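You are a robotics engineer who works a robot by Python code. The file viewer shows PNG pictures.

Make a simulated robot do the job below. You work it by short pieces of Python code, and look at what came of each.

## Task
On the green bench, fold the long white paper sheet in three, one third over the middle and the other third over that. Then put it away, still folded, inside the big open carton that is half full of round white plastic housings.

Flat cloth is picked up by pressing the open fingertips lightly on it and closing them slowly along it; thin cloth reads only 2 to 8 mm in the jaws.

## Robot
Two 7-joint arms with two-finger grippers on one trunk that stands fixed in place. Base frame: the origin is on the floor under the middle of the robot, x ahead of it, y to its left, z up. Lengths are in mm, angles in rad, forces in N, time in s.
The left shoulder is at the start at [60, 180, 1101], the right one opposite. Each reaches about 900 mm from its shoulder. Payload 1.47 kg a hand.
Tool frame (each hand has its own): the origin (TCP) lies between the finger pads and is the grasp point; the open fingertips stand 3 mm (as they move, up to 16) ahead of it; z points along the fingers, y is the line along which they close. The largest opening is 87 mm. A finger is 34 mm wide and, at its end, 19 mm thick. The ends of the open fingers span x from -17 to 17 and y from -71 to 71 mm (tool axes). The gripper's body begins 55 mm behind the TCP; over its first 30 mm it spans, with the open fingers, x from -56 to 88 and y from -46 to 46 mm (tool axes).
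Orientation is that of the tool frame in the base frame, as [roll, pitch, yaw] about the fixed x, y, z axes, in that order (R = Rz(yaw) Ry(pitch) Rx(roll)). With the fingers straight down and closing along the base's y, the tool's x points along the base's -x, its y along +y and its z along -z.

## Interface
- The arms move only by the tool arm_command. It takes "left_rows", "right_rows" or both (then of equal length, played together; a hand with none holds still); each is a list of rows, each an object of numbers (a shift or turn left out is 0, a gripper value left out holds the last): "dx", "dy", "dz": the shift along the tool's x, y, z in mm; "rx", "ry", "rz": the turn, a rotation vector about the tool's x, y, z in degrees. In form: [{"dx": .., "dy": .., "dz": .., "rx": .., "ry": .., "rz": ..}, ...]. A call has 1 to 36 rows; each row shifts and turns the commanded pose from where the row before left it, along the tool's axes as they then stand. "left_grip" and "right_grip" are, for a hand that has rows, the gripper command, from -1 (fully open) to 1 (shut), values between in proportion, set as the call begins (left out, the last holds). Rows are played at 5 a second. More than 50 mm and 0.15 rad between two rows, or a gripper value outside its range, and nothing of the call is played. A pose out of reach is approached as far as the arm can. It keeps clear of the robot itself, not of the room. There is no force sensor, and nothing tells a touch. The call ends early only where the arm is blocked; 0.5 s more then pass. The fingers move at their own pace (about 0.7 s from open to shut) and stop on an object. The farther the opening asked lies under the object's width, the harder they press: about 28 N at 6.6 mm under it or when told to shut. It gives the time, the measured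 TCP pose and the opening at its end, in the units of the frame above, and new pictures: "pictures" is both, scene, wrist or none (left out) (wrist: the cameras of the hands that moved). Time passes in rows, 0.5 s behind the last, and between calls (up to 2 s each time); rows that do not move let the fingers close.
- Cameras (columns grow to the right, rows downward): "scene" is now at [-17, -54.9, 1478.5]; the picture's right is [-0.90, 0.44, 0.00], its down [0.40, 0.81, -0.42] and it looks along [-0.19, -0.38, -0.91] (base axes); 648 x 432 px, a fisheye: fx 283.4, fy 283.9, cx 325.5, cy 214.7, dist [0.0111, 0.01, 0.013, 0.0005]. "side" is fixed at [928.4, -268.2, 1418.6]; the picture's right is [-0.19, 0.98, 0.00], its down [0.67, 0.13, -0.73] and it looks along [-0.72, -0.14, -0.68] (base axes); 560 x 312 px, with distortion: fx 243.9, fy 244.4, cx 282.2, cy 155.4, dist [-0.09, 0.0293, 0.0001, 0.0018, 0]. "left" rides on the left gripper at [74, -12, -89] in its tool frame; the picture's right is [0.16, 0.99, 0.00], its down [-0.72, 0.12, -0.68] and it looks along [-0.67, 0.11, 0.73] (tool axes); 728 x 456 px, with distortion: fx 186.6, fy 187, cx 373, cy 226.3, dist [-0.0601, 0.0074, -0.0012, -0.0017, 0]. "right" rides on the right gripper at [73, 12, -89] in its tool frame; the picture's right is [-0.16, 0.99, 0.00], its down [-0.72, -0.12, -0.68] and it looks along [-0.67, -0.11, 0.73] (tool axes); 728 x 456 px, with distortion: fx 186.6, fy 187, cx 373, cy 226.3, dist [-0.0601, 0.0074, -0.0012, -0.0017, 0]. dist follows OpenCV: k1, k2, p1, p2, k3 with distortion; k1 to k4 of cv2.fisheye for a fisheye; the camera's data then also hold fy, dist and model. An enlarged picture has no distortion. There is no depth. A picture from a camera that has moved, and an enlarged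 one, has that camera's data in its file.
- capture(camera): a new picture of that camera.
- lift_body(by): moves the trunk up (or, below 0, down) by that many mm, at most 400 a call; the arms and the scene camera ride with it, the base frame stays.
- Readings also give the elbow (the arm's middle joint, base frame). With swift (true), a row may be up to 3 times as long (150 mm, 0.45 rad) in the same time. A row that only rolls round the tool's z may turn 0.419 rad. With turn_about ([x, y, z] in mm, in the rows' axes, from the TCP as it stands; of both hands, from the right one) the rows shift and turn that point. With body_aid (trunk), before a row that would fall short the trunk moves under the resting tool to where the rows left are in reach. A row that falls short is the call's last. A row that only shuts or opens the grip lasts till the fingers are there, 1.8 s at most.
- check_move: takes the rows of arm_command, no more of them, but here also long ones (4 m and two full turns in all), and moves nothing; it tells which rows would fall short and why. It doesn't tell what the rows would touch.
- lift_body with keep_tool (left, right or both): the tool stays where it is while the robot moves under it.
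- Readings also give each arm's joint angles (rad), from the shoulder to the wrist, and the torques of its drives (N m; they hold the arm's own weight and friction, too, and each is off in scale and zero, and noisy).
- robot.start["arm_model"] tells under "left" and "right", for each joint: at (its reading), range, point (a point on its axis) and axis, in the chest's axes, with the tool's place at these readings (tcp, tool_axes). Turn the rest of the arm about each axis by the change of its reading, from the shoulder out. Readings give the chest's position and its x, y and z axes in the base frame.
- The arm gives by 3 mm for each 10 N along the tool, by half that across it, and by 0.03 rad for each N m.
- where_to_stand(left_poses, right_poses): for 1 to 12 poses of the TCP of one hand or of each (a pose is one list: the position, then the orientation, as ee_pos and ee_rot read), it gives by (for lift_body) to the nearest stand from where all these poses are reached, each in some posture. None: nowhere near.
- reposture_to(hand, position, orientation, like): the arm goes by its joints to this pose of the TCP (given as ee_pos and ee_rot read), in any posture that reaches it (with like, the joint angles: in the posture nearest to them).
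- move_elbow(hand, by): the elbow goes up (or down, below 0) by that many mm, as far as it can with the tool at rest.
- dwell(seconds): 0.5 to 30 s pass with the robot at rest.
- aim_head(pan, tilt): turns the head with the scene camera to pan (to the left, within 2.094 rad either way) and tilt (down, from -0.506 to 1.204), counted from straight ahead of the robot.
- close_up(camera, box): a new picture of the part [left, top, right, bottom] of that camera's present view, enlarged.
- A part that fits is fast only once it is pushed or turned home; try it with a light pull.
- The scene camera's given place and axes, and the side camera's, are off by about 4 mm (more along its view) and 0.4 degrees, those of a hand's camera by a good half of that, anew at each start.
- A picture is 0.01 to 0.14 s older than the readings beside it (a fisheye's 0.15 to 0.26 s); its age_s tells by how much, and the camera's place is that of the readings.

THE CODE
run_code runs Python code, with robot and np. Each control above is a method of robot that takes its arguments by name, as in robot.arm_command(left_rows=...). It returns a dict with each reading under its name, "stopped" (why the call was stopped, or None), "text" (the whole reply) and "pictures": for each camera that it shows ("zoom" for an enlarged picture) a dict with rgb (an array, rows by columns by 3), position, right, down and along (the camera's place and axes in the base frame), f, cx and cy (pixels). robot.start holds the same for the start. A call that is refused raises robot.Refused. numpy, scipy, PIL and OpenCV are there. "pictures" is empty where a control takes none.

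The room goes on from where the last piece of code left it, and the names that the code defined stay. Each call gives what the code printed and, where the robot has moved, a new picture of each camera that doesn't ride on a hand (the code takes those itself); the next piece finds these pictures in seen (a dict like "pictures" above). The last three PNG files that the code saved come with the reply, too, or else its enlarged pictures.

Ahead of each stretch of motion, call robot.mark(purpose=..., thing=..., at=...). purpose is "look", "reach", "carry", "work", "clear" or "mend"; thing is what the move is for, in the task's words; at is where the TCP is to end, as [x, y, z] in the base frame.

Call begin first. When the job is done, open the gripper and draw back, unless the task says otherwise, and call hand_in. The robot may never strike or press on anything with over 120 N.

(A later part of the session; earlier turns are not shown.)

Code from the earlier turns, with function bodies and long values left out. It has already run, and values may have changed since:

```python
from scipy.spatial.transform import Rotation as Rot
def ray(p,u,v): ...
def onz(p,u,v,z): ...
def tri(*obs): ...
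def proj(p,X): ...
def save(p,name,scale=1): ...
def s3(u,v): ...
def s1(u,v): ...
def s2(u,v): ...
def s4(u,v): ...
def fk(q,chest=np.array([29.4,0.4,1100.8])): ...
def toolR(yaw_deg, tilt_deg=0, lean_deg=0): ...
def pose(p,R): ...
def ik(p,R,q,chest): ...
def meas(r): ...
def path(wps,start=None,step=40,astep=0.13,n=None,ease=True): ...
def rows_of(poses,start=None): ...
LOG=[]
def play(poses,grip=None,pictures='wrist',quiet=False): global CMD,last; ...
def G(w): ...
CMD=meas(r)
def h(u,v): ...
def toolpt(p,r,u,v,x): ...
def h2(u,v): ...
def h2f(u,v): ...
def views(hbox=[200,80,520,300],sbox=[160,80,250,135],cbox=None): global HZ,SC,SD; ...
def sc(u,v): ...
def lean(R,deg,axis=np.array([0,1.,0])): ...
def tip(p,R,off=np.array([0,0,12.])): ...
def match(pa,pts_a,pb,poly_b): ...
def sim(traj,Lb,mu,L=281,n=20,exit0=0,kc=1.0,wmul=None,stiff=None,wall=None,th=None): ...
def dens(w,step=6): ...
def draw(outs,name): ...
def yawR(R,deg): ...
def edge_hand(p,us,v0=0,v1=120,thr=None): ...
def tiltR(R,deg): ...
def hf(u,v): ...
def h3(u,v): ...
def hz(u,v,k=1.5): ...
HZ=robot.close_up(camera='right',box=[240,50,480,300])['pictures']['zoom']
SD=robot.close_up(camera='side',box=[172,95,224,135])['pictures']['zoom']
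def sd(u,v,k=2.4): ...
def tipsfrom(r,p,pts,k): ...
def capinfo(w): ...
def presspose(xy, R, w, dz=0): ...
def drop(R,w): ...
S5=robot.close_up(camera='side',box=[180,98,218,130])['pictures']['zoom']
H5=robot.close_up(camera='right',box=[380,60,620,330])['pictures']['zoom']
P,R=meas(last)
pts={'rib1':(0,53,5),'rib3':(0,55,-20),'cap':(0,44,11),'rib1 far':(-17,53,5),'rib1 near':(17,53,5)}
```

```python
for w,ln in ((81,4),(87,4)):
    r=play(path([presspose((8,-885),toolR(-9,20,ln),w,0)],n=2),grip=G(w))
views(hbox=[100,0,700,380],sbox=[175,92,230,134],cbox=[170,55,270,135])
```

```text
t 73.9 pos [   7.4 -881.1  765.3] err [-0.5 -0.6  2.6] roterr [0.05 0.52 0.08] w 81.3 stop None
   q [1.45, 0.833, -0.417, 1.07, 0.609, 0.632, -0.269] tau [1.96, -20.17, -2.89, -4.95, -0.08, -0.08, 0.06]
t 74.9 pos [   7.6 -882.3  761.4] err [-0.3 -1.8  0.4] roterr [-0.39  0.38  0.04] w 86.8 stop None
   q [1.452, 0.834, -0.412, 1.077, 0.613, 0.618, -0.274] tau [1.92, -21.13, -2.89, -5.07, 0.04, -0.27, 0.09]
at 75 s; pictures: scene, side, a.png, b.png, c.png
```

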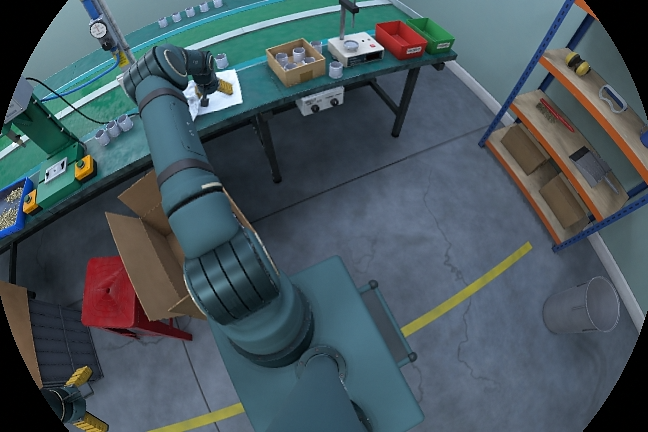

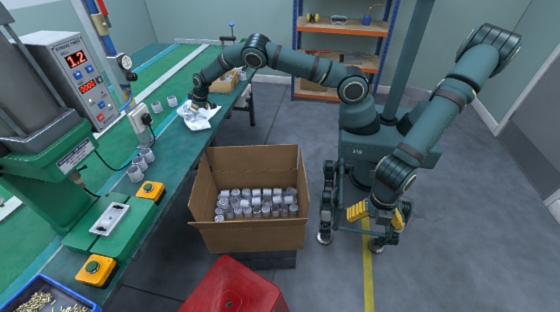

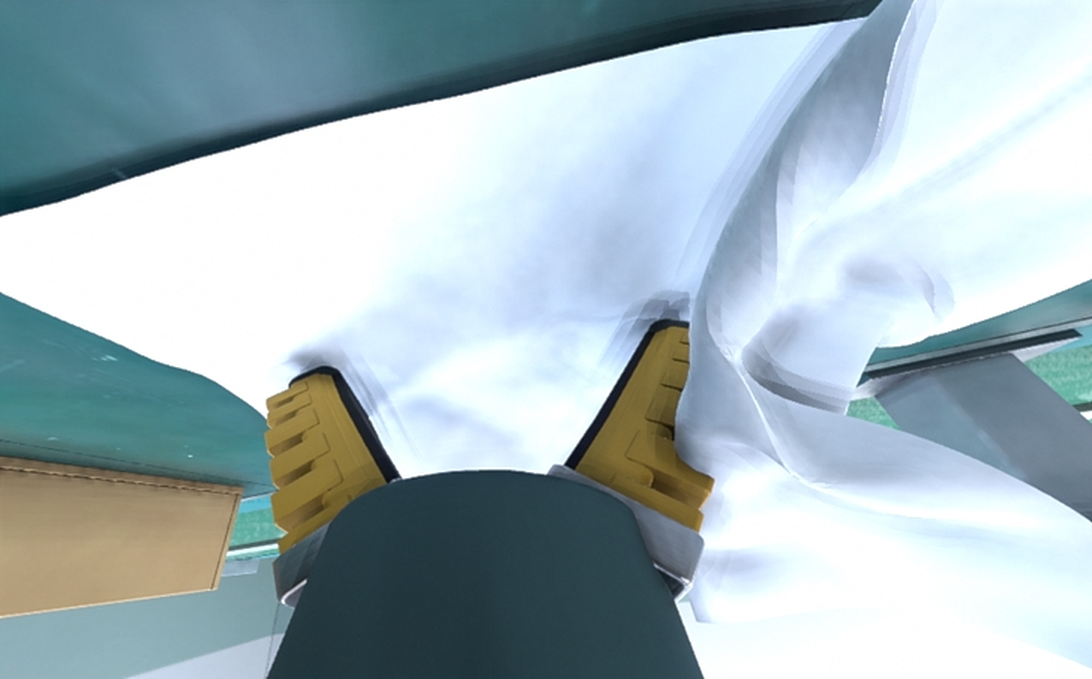

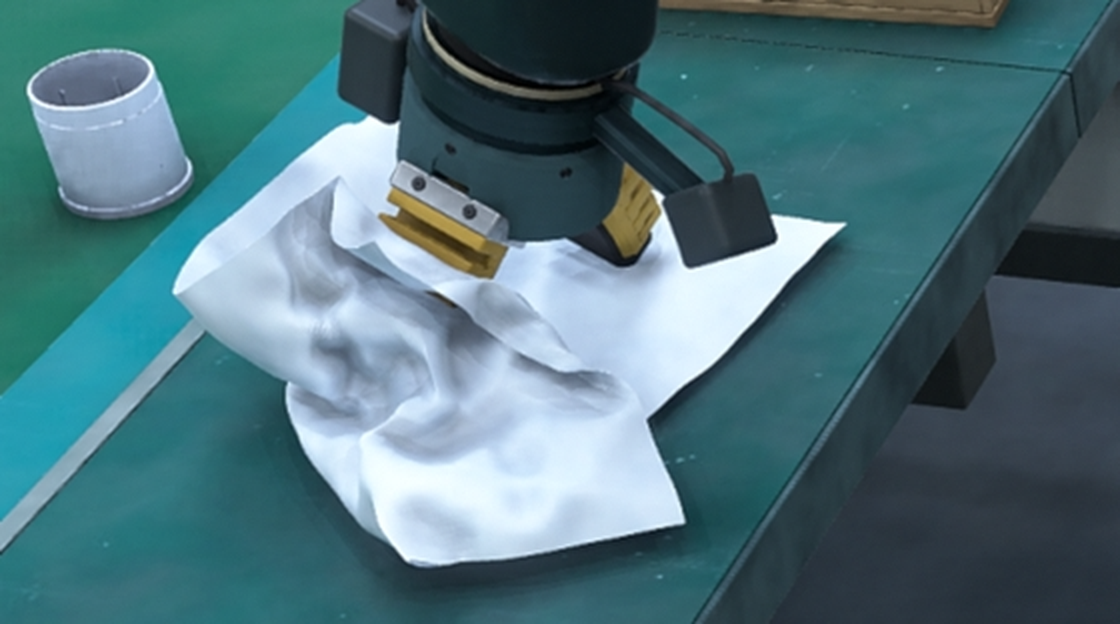

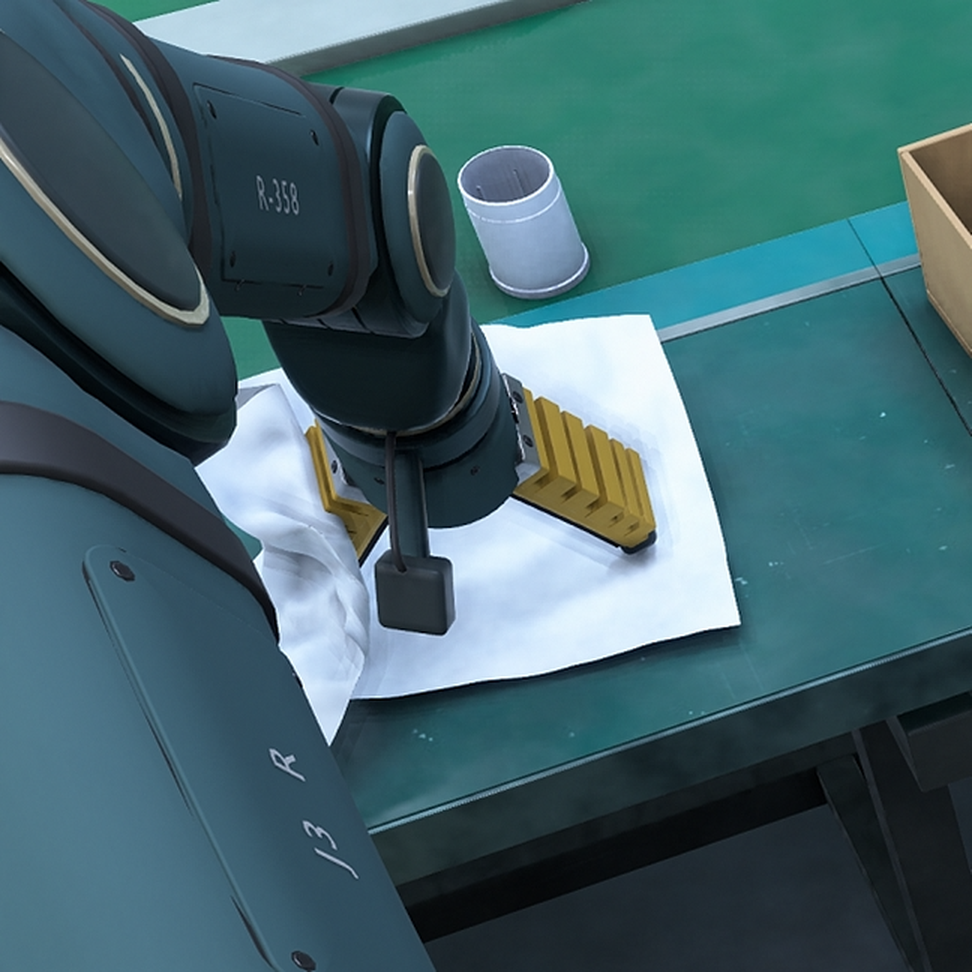

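```python
robot.mark(purpose='clear',thing='first fold of the paper sheet',at=[-20,-830,870])
Rc=CMD[1];p=CMD[0].copy()
r=play(path([(p+[-6,1,10],Rc),(p+[-30,6,22],Rc),(p+[-40,25,65],toolR(-6,17,6)),((-15,-825,875),toolR(-3,13,8))],n=10),grip=G(50))
views(hbox=[220,40,620,290],sbox=[172,95,224,135]);save(SD,'b.png',2.4)
```

```text
t 77.4 pos [ -15.7 -827.1  873.5] err [-0.7 -2.1 -1.5] roterr [-0.06  0.21  0.16] w 51.5 stop None
   q [1.527, 0.562, -0.363, 1.244, 0.569, 0.873, -0.433] tau [1.46, -22.28, -1.74, -8.17, 0.13, -0.13, -0.02]
at 78 s; pictures: scene, side, a.png, b.png
```

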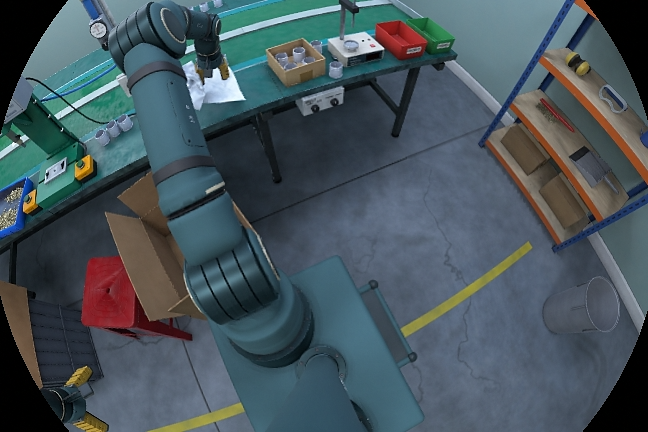

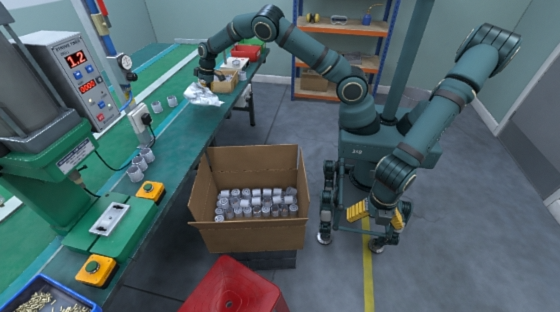

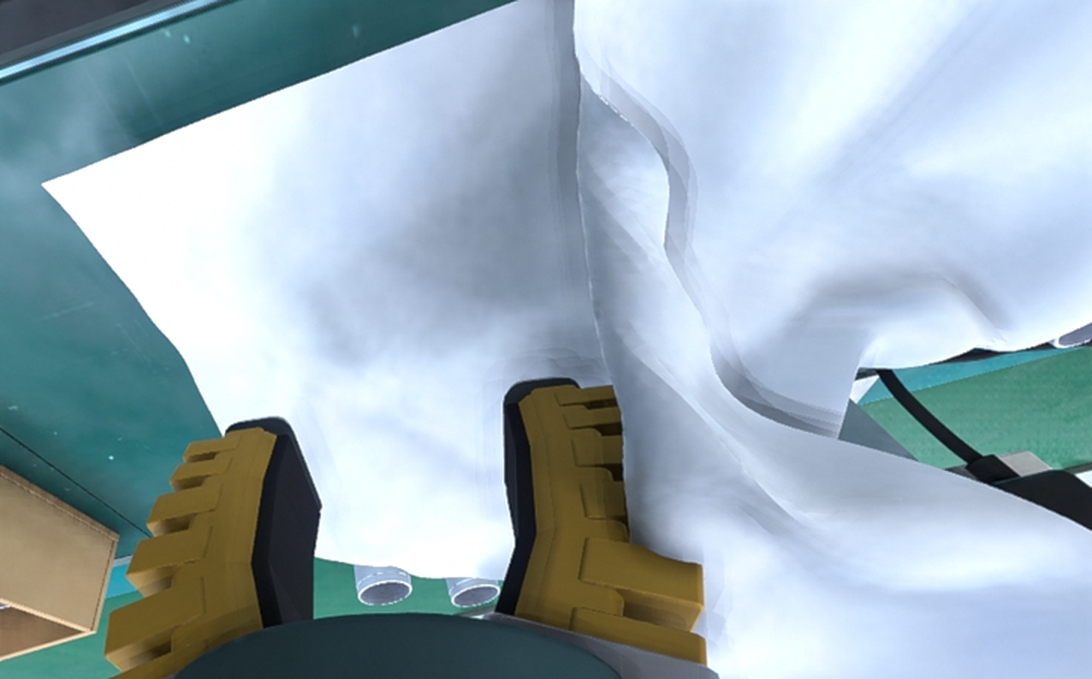

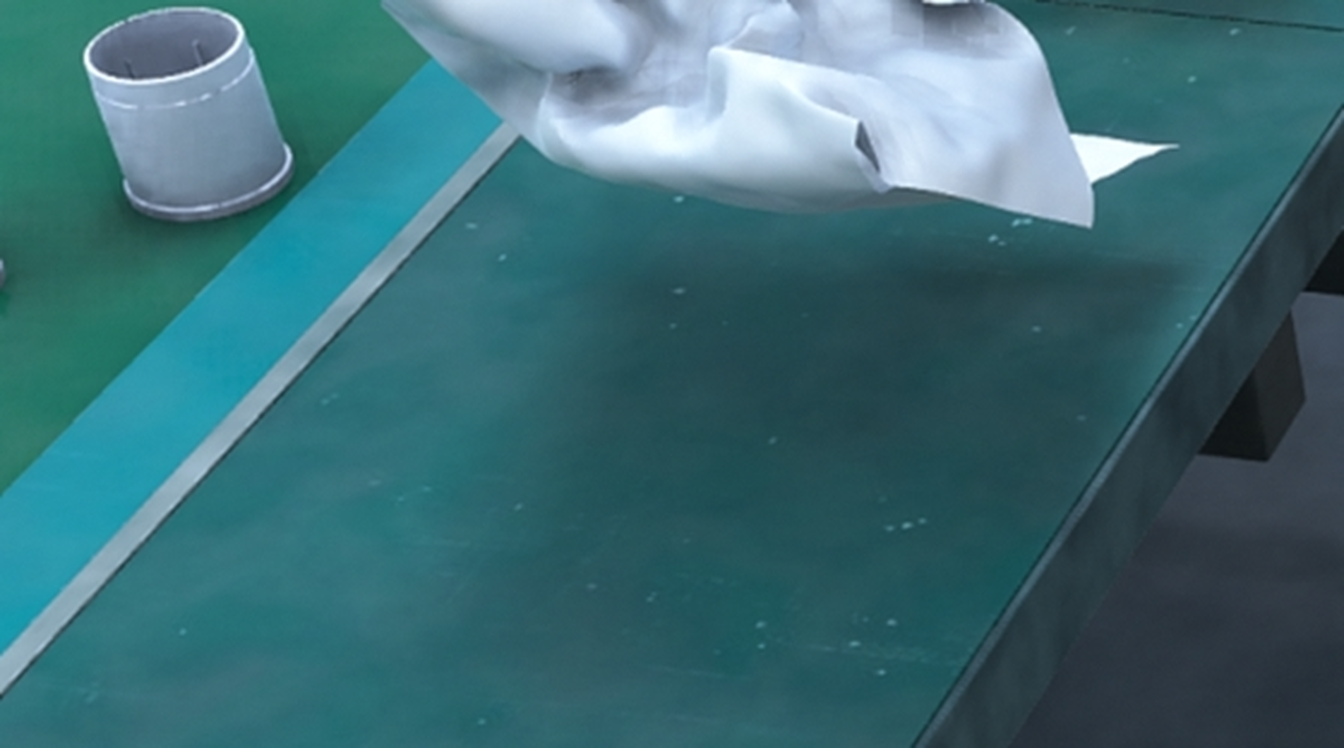

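```python
S5=robot.close_up(camera='side',box=[175,68,235,112])['pictures']['zoom'];save(S5,'b.png',2.4)
HF=robot.capture(camera='right')['pictures']['right'];save(HF,'a.png',1.8)
SC=robot.close_up(camera='scene',box=[170,45,255,120])['pictures']['zoom'];save(SC,'c.png',1.5)
```

```text
at 78 s; pictures: b.png, a.png, c.png
```

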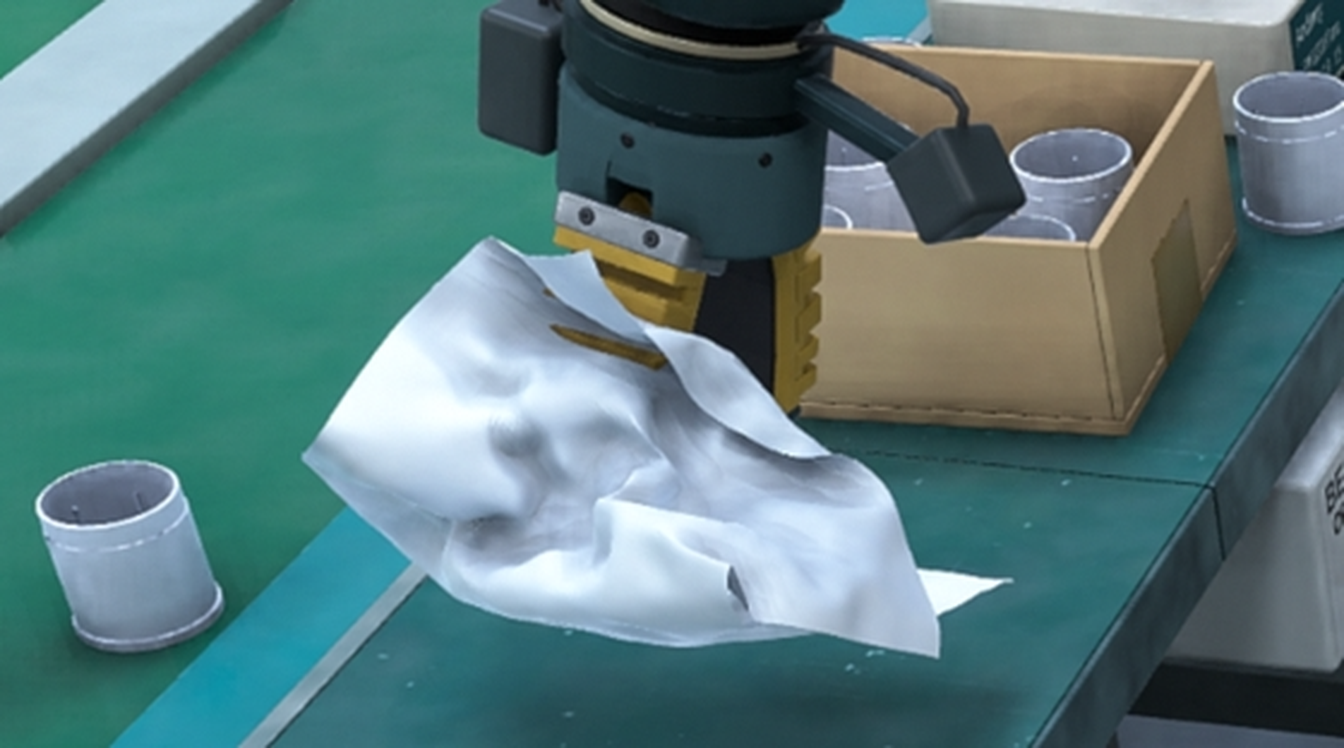

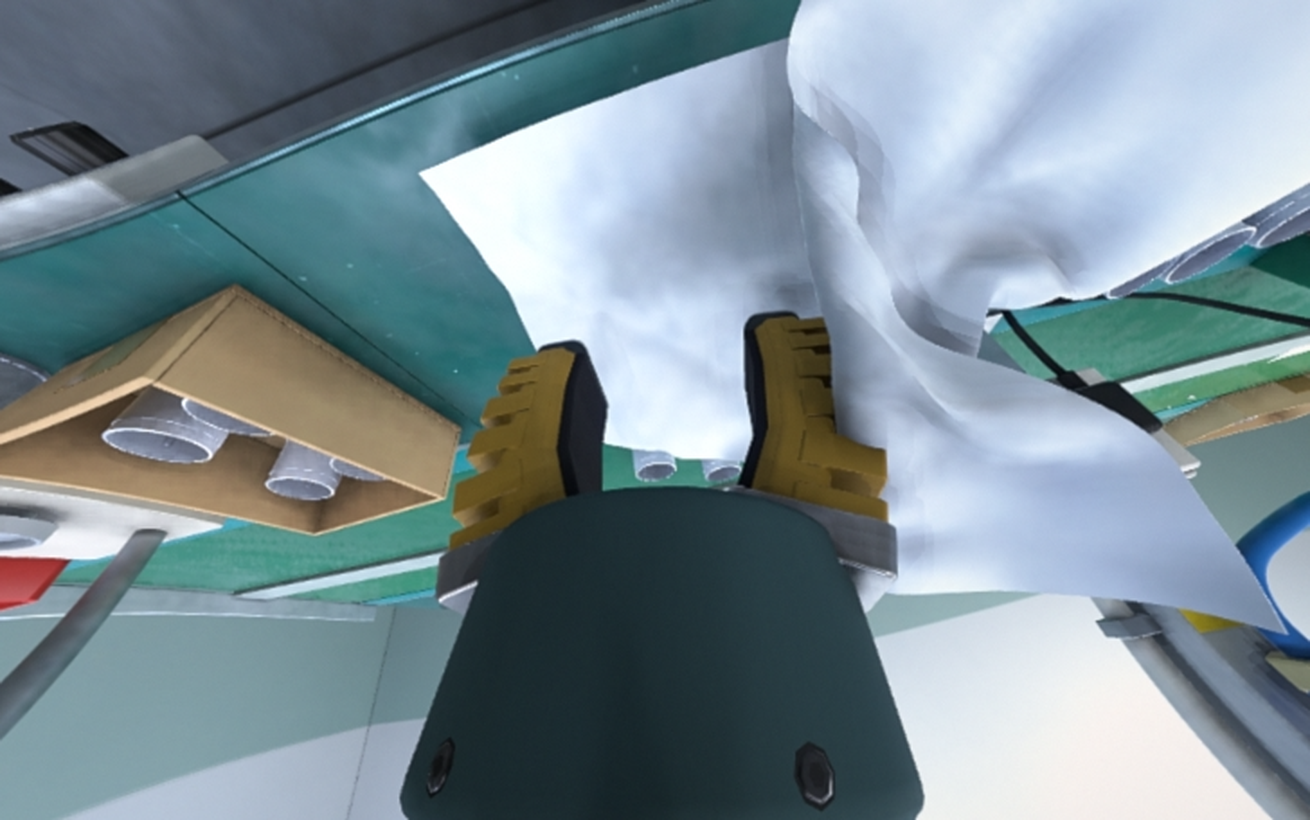

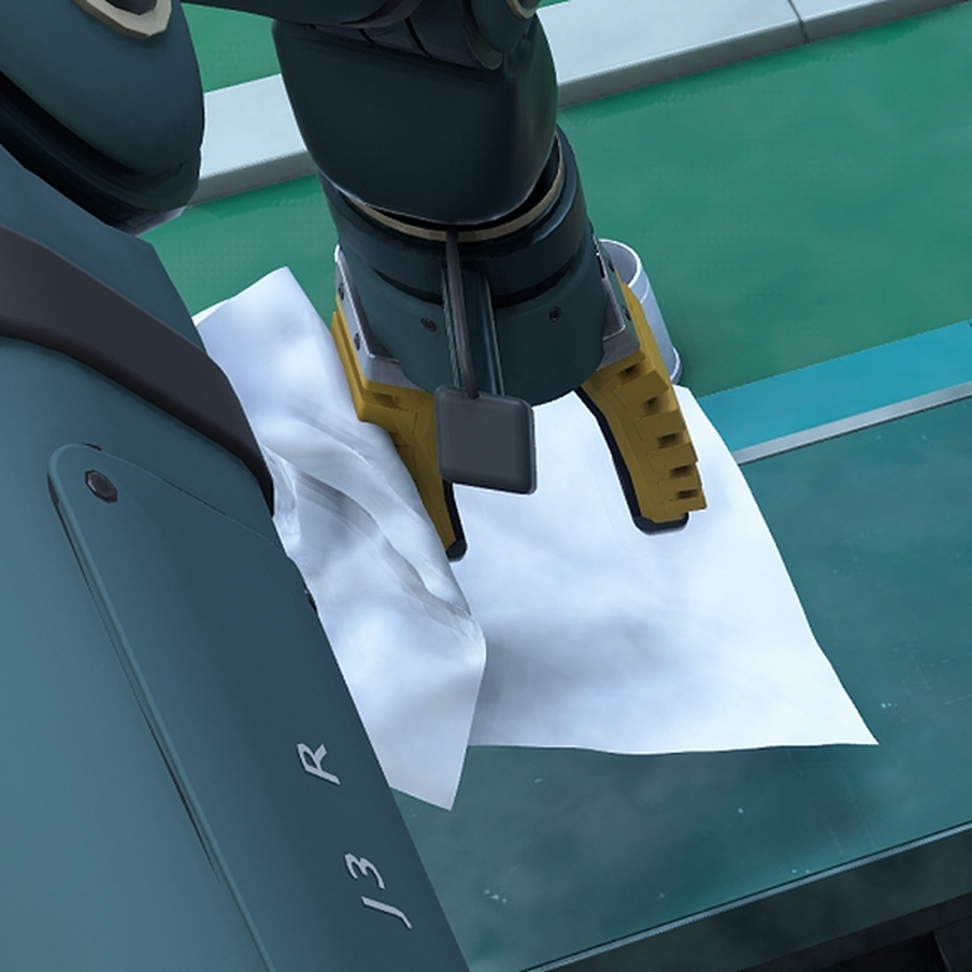

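```python
P,R=meas(last)
FFp=tri(hf(420,173),sc(879,744),(S5,1013/2.4,580/2.4));print('FF',FFp,R.T@(FFp[0]-P))
hp=np.array([(420,173),(465,230),(510,295),(535,350)])/1.8
scp=np.array([(879,744),(845,690),(815,640),(780,555),(740,470),(695,395)])/1.5
for a,o in zip(hp,match(HF,hp,SC,scp)): print('far edge',a*1.8,o,(R.T@(o[0]-P)).round())
for n,o in [('NF',tri(sc(452,809),(S5,938/2.4,656/2.4))),('NB',tri(sc(287,267),(S5,490/2.4,238/2.4))),('bfold',tri(hf(1285,632),(S5,304/2.4,457/2.4)))]: print(n,o,(R.T@(o[0]-P)).round())
def Rfrom(z,xhint):
    z=np.array(z,float);z/=np.linalg.norm(z);x=np.array(xhint,float);x-=z*(x@z);x/=np.linalg.norm(x);return np.stack([x,np.cross(z,x),z],1)
for p in [(300,-600,880),(330,-520,880),(350,-450,900)]:
    for xh in ([1,0,0],[-1,0,0]):
        print(p,xh,robot.where_to_stand(left_poses=[pose(p,Rfrom([0.1,-1,-.1],xh))])['text'])
print('left to bench',robot.where_to_stand(left_poses=[pose((250,-700,770),Rfrom([0.2,-1,-.25],[1,0,0]))])['text'])
```

```text
FF (array([ -88.2, -767.2,  785.4]), [1.1, 5.5, 5.6]) [ 72.22530889 -86.61539694  62.34699487]
far edge [420. 173.] (array([ -87.4, -767.8,  790. ]), [2.3, 2.3]) [ 71. -85.  58.]
far edge [465. 230.] (array([ -90.8, -795.7,  774.5]), [0.0, 0.0]) [ 47. -89.  79.]
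far edge [510. 295.] (array([ -86.9, -828.3,  783.7]), [0.0, 0.0]) [ 13. -83.  78.]
far edge [535. 350.] (array([ -86.2, -854.3,  799.8]), [0.1, 0.1]) [-15. -78.  69.]
NF (array([  51.6, -724.5,  847.4]), [5.7, 5.7]) [111.  58.   9.]
NB (array([  26.8, -841.3,  947. ]), [5.5, 5.5]) [-27.  53. -63.]
bfold (array([ 121.1, -845.6,  951.7]), [21.8, 21.8]) [-25. 147. -55.]
(300, -600, 880) [1, 0, 0] by: 0.0
(300, -600, 880) [-1, 0, 0] by: 0.0
(330, -520, 880) [1, 0, 0] by: 0.0
(330, -520, 880) [-1, 0, 0] by: 0.0
(350, -450, 900) [1, 0, 0] by: 0.0
(350, -450, 900) [-1, 0, 0] by: 0.0
left to bench by: None
at 78 s; pictures: scene, side
```

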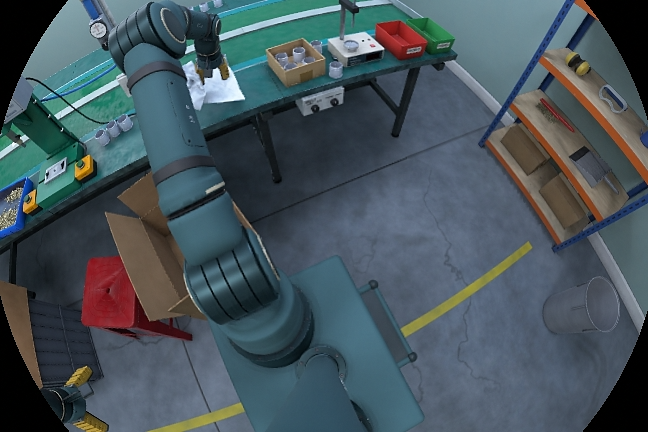

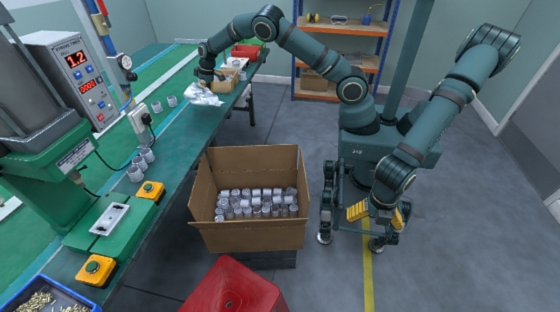

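```python
def measL(r): return np.array(r['left_ee_pos'],float),Rot.from_euler('xyz',r['left_ee_rot']).as_matrix()
CML=measL(last)
def play2(rp=None,lp=None,rg=None,lg=None,check=False):
    global CMD,CML,last
    kw={}
    if rp is not None: kw['right_rows']=rows_of(rp,CMD)
    if lp is not None: kw['left_rows']=rows_of(lp,CML)
    if check:
        t=robot.check_move(**kw)['text'];print(t);return 'every row' in t
    if rg is not None: kw['right_grip']=float(rg)
    if lg is not None: kw['left_grip']=float(lg)
    r=robot.arm_command(pictures='wrist',**kw);last=r
    if rp is not None: CMD=(np.array(rp[-1][0],float),rp[-1][1])
    if lp is not None: CML=(np.array(lp[-1][0],float),lp[-1][1])
    LOG.append((CMD,r))
    for nm,(p,R),C in (('right',meas(r),CMD),('left',measL(r),CML)):
        print(nm,'t',r['t'],p,'err',(p-C[0]).round(1),np.degrees(Rot.from_matrix(R@C[1].T).as_rotvec()).round(1),'w',r[nm+'_grip_width'],'q',r[nm+'_joint angles'],'elbow',r[nm+'_elbow'])
    if r['stopped']: print(r['text'])
    return r
RL=Rfrom([0.05,-1,0.3],[-1,0,0]);print(RL.round(2))
rp=path([((110,-795,905),toolR(-28,13,8)),((225,-735,955),toolR(-62,13,8)),((295,-645,1000),toolR(-88,13,8))],n=26)
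lp=path([((440,-260,850),Rfrom([0.1,-.75,-.65],[-1,0,0])),((285,-470,875),RL)],start=CML,n=26)
ok=play2(rp,lp,check=True)
```

```text
[[-1.    0.    0.05]
 [-0.05 -0.29 -0.96]
 [ 0.01 -0.96  0.29]]
every row is in reach
at 78 s; pictures: scene, side
```

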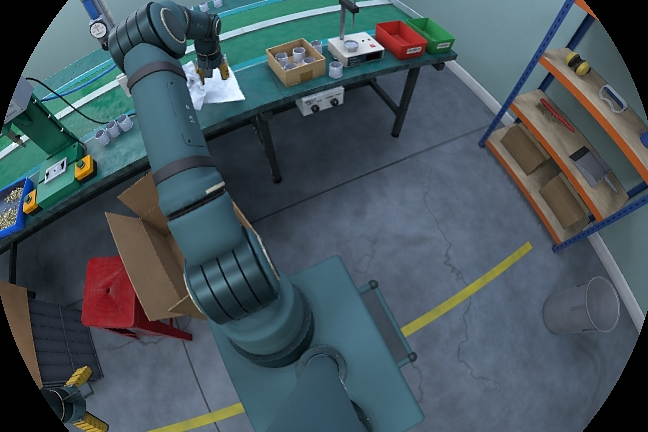

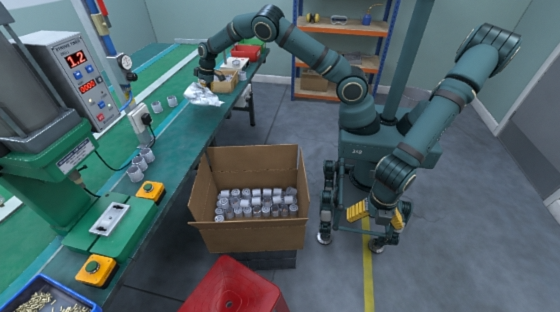

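```python
robot.mark(purpose='mend',thing='crumpled paper sheet: bring it to the left hand to pull it straight',at=[295,-645,1000])
r=play2(rp,lp,lg=G(55))
def views2(sbox=[190,50,330,190],lbox=[130,40,600,340],rbox=None):
    global SD,LZ,HZ
    SD=robot.close_up(camera='side',box=sbox)['pictures']['zoom'];save(SD,'a.png',2.4)
    LZ=robot.close_up(camera='left',box=lbox)['pictures']['zoom'];save(LZ,'b.png',1.5)
    HZ=robot.close_up(camera='right',box=rbox or [100,0,640,340])['pictures']['zoom'];save(HZ,'c.png',1.5)
views2(sbox=[160,70,290,170])
```

```text
right t 84.1 [ 293.9 -648.1  998.3] err [-1.1 -3.1 -1.7] [-0.   0.2  0. ] w 51.5 q [-0.031, 0.454, -1.304, 1.559, 0.038, 1.079, 1.993] elbow [227.1, -317.3, 1291.9]
left t 84.1 [ 286.  -471.6  873.8] err [ 1.  -1.6 -1.2] [ 0.1 -0.1  0.4] w 56.5 q [-0.222, 1.963, 1.025, 1.581, -1.093, -0.654, 0.777] elbow [375.3, 27.8, 888.4]
at 86 s; pictures: scene, side, a.png, b.png, c.png
```

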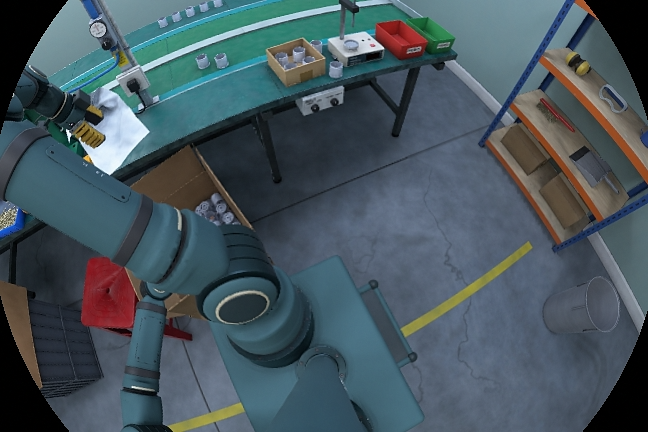

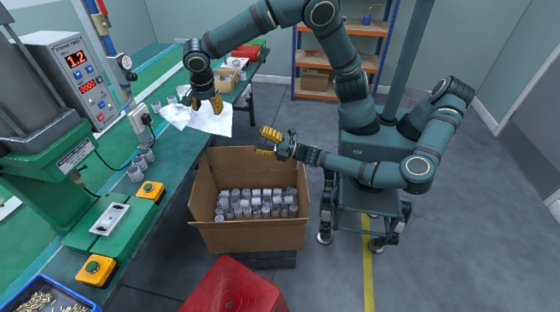

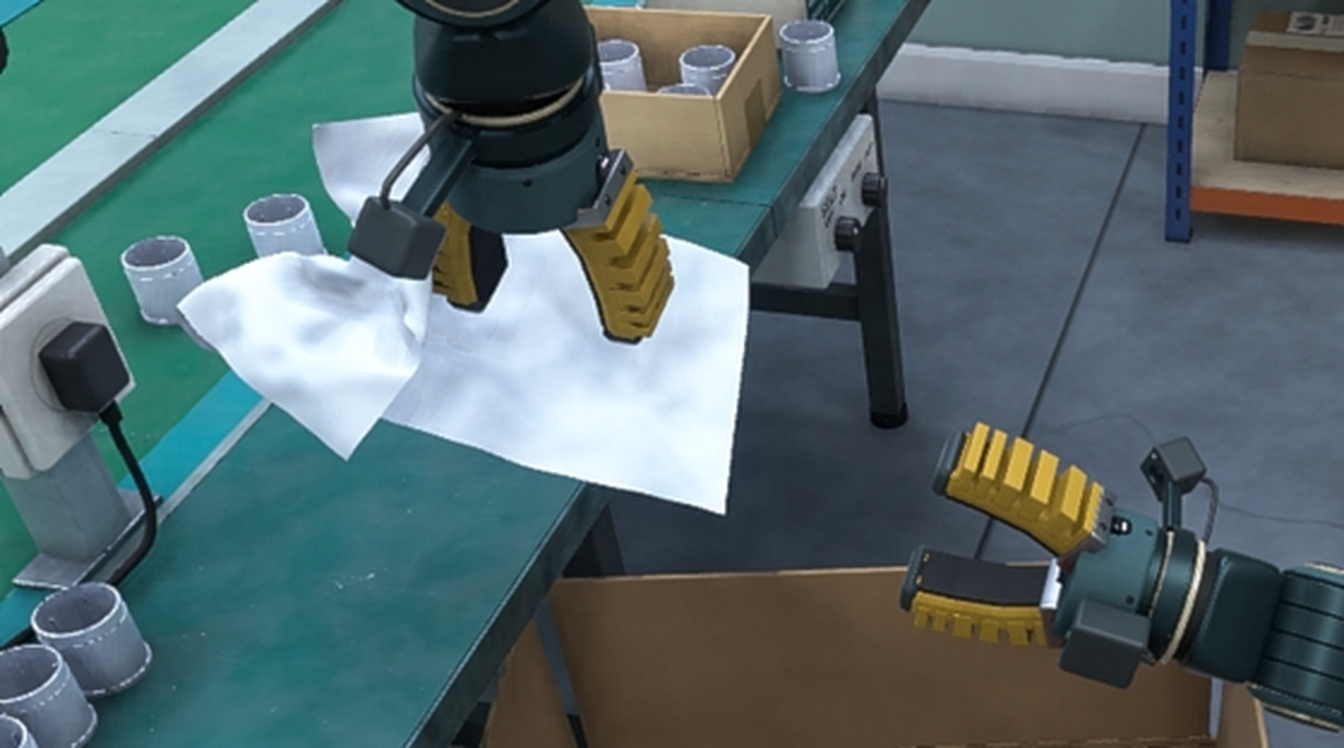

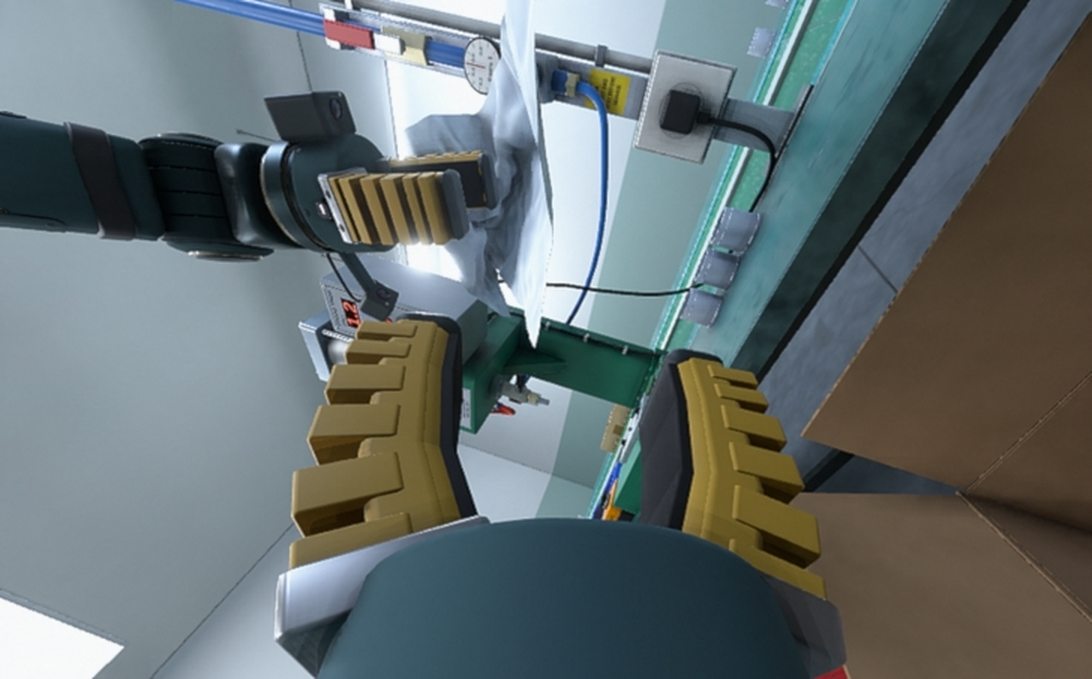

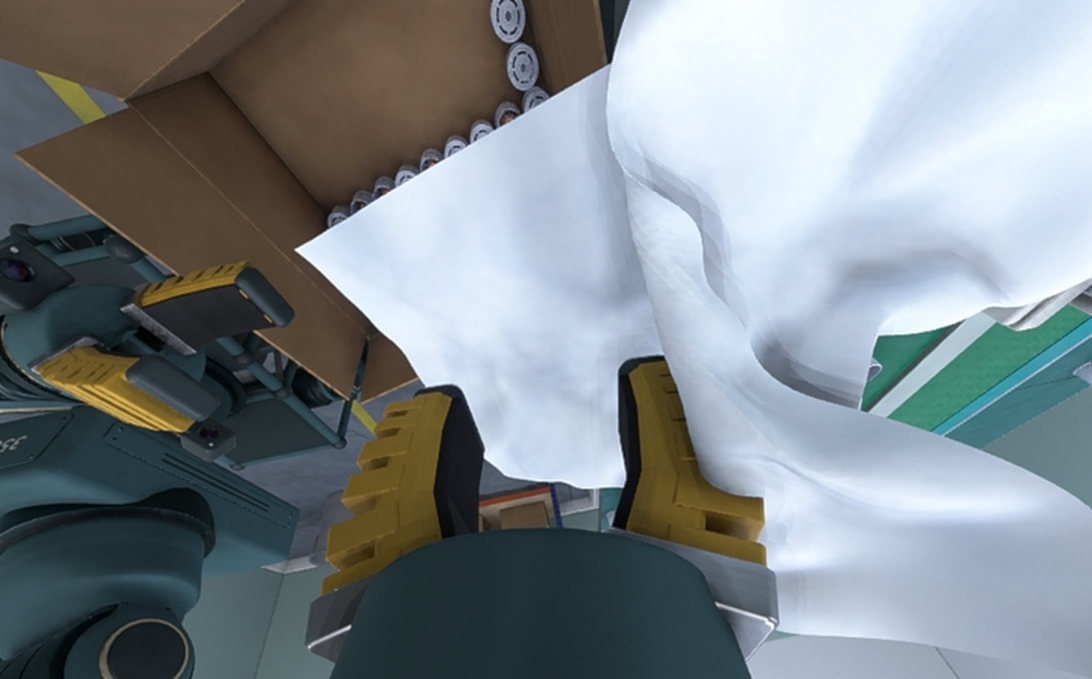

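```python
def lz(u,v,k=1.5): return (LZ,u/k,v/k)
print('FF',tri(sd(725,514),hz(295,250),lz(534,347)))
sp=np.array([(725,514),(732,450),(738,390),(745,330),(748,266)])/2.4
hp=np.array([(295,250),(350,305),(403,350),(425,388),(483,455),(505,477)])/1.5
lp_=np.array([(534,347),(547,280),(552,230),(542,150),(535,60),(530,0)])/1.5
for a,o,o2 in zip(sp,match(SD,sp,HZ,hp),match(SD,sp,LZ,lp_)): print(a*2.4,o,o2)
sp=np.array([(725,514),(620,490),(520,462),(385,420)])/2.4
hp=np.array([(295,250),(400,188),(500,128),(608,65)])/1.5
for a,o in zip(sp,match(SD,sp,HZ,hp)): print('front edge',a*2.4,o)
```

```text
FF (array([ 333.5, -561.1,  907.4]), [1.1, 1.8, 1.6])
[725. 514.] (array([ 331.9, -561.4,  904.8]), [0.0, 0.0]) (array([ 334.5, -560.1,  908. ]), [0.7, 0.7])
[732. 450.] (array([ 281.6, -576.3,  902.8]), [0.0, 0.0]) (array([ 290.7, -572. ,  909.9]), [0.1, 0.1])
[738. 390.] (array([ 246.7, -584.1,  913. ]), [0.0, 0.0]) (array([ 255.2, -580.2,  919.3]), [0.1, 0.1])
[745. 330.] (array([ 203.8, -594.7,  919.2]), [0.2, 0.2]) (array([ 220. , -587.3,  930.7]), [0.0, 0.0])
[748. 266.] (array([ 155.1, -609. ,  926.5]), [0.2, 0.2]) (array([ 197.2, -594.9,  944.6]), [7.9, 7.9])
front edge [725. 514.] (array([ 331.9, -561.4,  904.8]), [0.0, 0.0])
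front edge [620. 490.] (array([ 345.9, -603.4,  923.6]), [0.1, 0.1])
front edge [520. 462.] (array([ 359.2, -641. ,  943.7]), [0.0, 0.0])
front edge [385. 420.] (array([ 376.4, -680.3,  973.6]), [6.5, 6.5])
at 86 s; pictures: none, as the robot has not moved
```

```python
RL2=Rfrom([0.2,-0.91,0.35],[-0.96,-0.25,0.14])
g=np.array([260,-606,929.])-11*RL2[:,2]
lp=path([(g-65*RL2[:,2],RL2),(g,RL2)],start=CML,n=9)
if play2(None,lp,check=True):
    r=play2(None,lp,lg=G(32))
    views2(sbox=[170,85,280,155],lbox=[200,80,540,300])
```

```text
every row is in reach
right t 88.1 [ 293.7 -648.2  998.1] err [-1.3 -3.2 -1.9] [-0.   0.2  0. ] w 51.5 q [-0.035, 0.45, -1.307, 1.553, 0.035, 1.086, 1.991] elbow [226.2, -319.3, 1292.6]
left t 88.1 [ 258.5 -594.8  924.6] err [ 0.7  1.1 -0.5] [-0.1 -0.   0.2] w 34.0 q [-0.777, 1.852, 0.923, 1.101, -0.749, -0.901, 1.03] elbow [284.0, -110.5, 973.2]
at 88 s; pictures: scene, side, a.png, b.png, c.png
```

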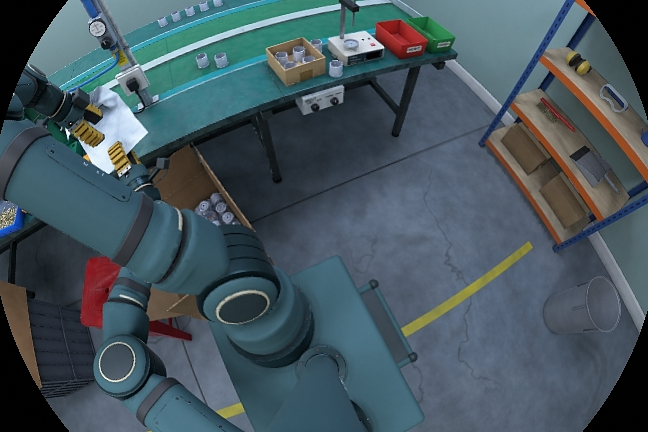

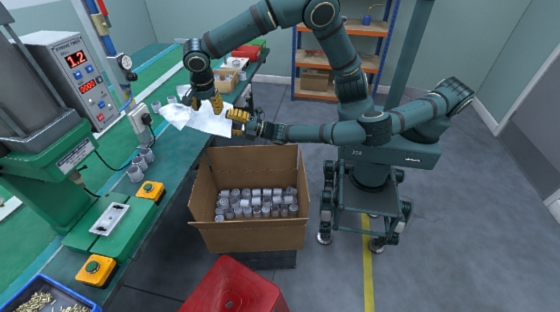

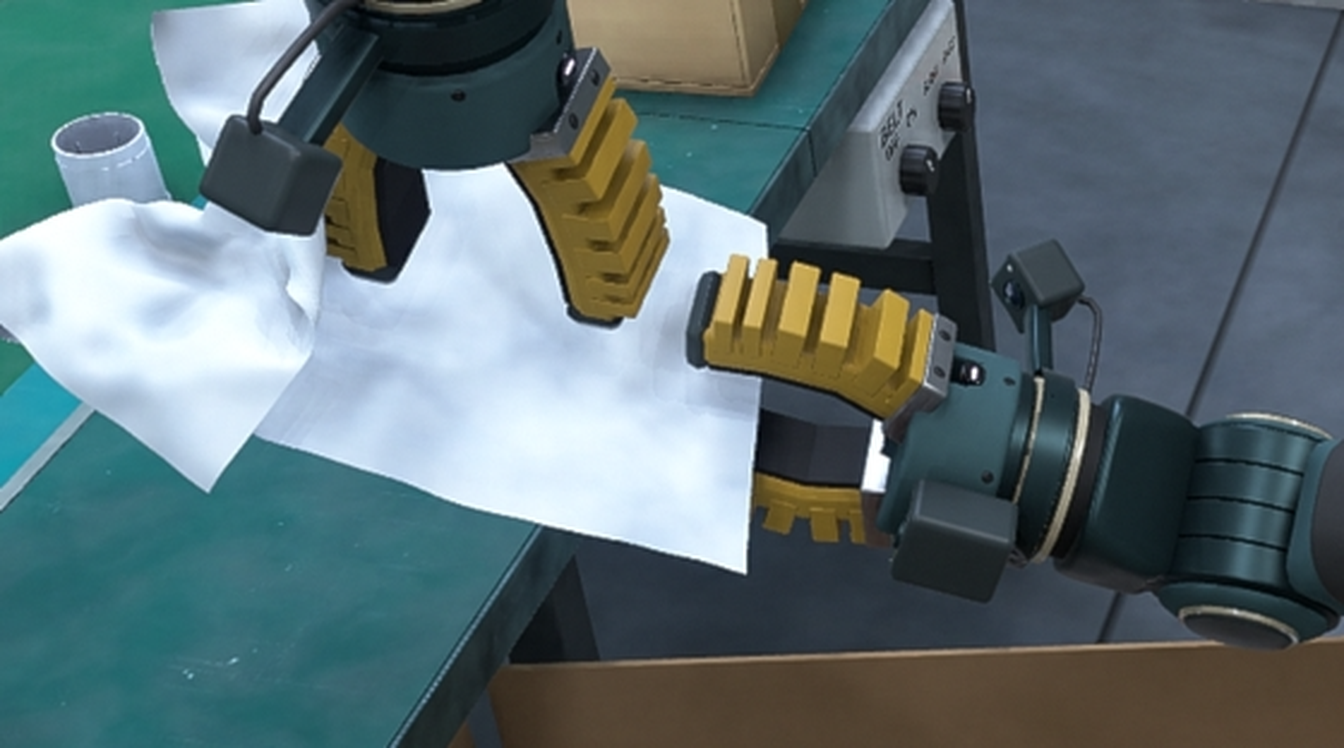

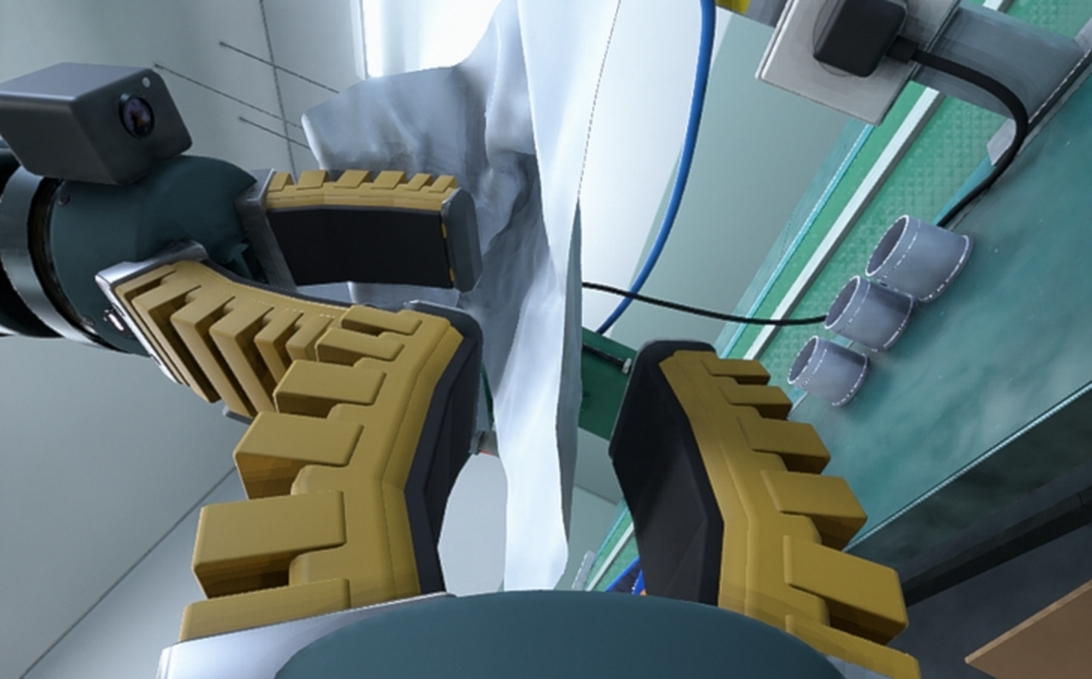

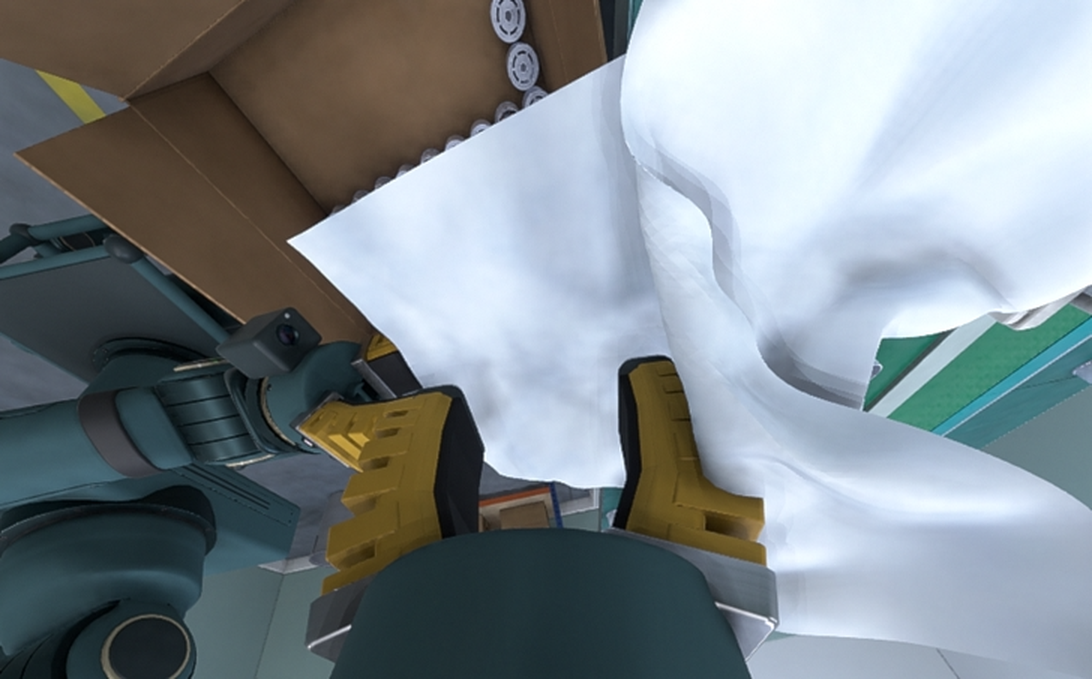

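```python
r=play2(None,[CML],lg=1)
RL3=Rfrom([0.1,-0.85,0.5],[-1,-0.1,0.05])
robot.mark(purpose='mend',thing='crumpled paper sheet: pull it straight between both hands',at=[303,-590,1070])
lp=path([((275,-520,880),RL3)],start=CML,n=9)
rp=path([((300,-610,1045),toolR(-88,10,-18))],n=9)
if play2(rp,lp,check=True):
    r=play2(rp,lp)
    views2(sbox=[165,70,295,170],lbox=[130,0,600,340])
```

```text
right t 89.2 [ 293.8 -648.2  998.1] err [-1.2 -3.2 -1.9] [-0.   0.2  0. ] w 51.5 q [-0.035, 0.45, -1.307, 1.553, 0.035, 1.086, 1.991] elbow [226.2, -319.3, 1292.6]
left t 89.2 [ 258.8 -594.6  924.7] err [ 1.   1.3 -0.4] [-0.1 -0.   0.2] w 0.2 q [-0.775, 1.852, 0.923, 1.103, -0.747, -0.902, 1.028] elbow [284.0, -110.5, 973.2]
every row is in reach
right t 91.7 [ 300.6 -610.3 1044.5] err [ 0.6 -0.3 -0.5] [-0.   0.1  0.2] w 51.5 q [0.202, 0.452, -1.138, 1.292, 0.215, 1.66, 1.827] elbow [224.7, -353.3, 1274.8]
left t 91.7 [ 274.9 -521.1  880.2] err [-0.1 -1.1  0.2] [-0.1  0.1 -0. ] w 0.2 q [-0.599, 1.878, 0.785, 1.264, -1.059, -1.131, 1.161] elbow [324.9, -64.7, 944.5]
at 93 s; pictures: scene, side, a.png, b.png, c.png
```

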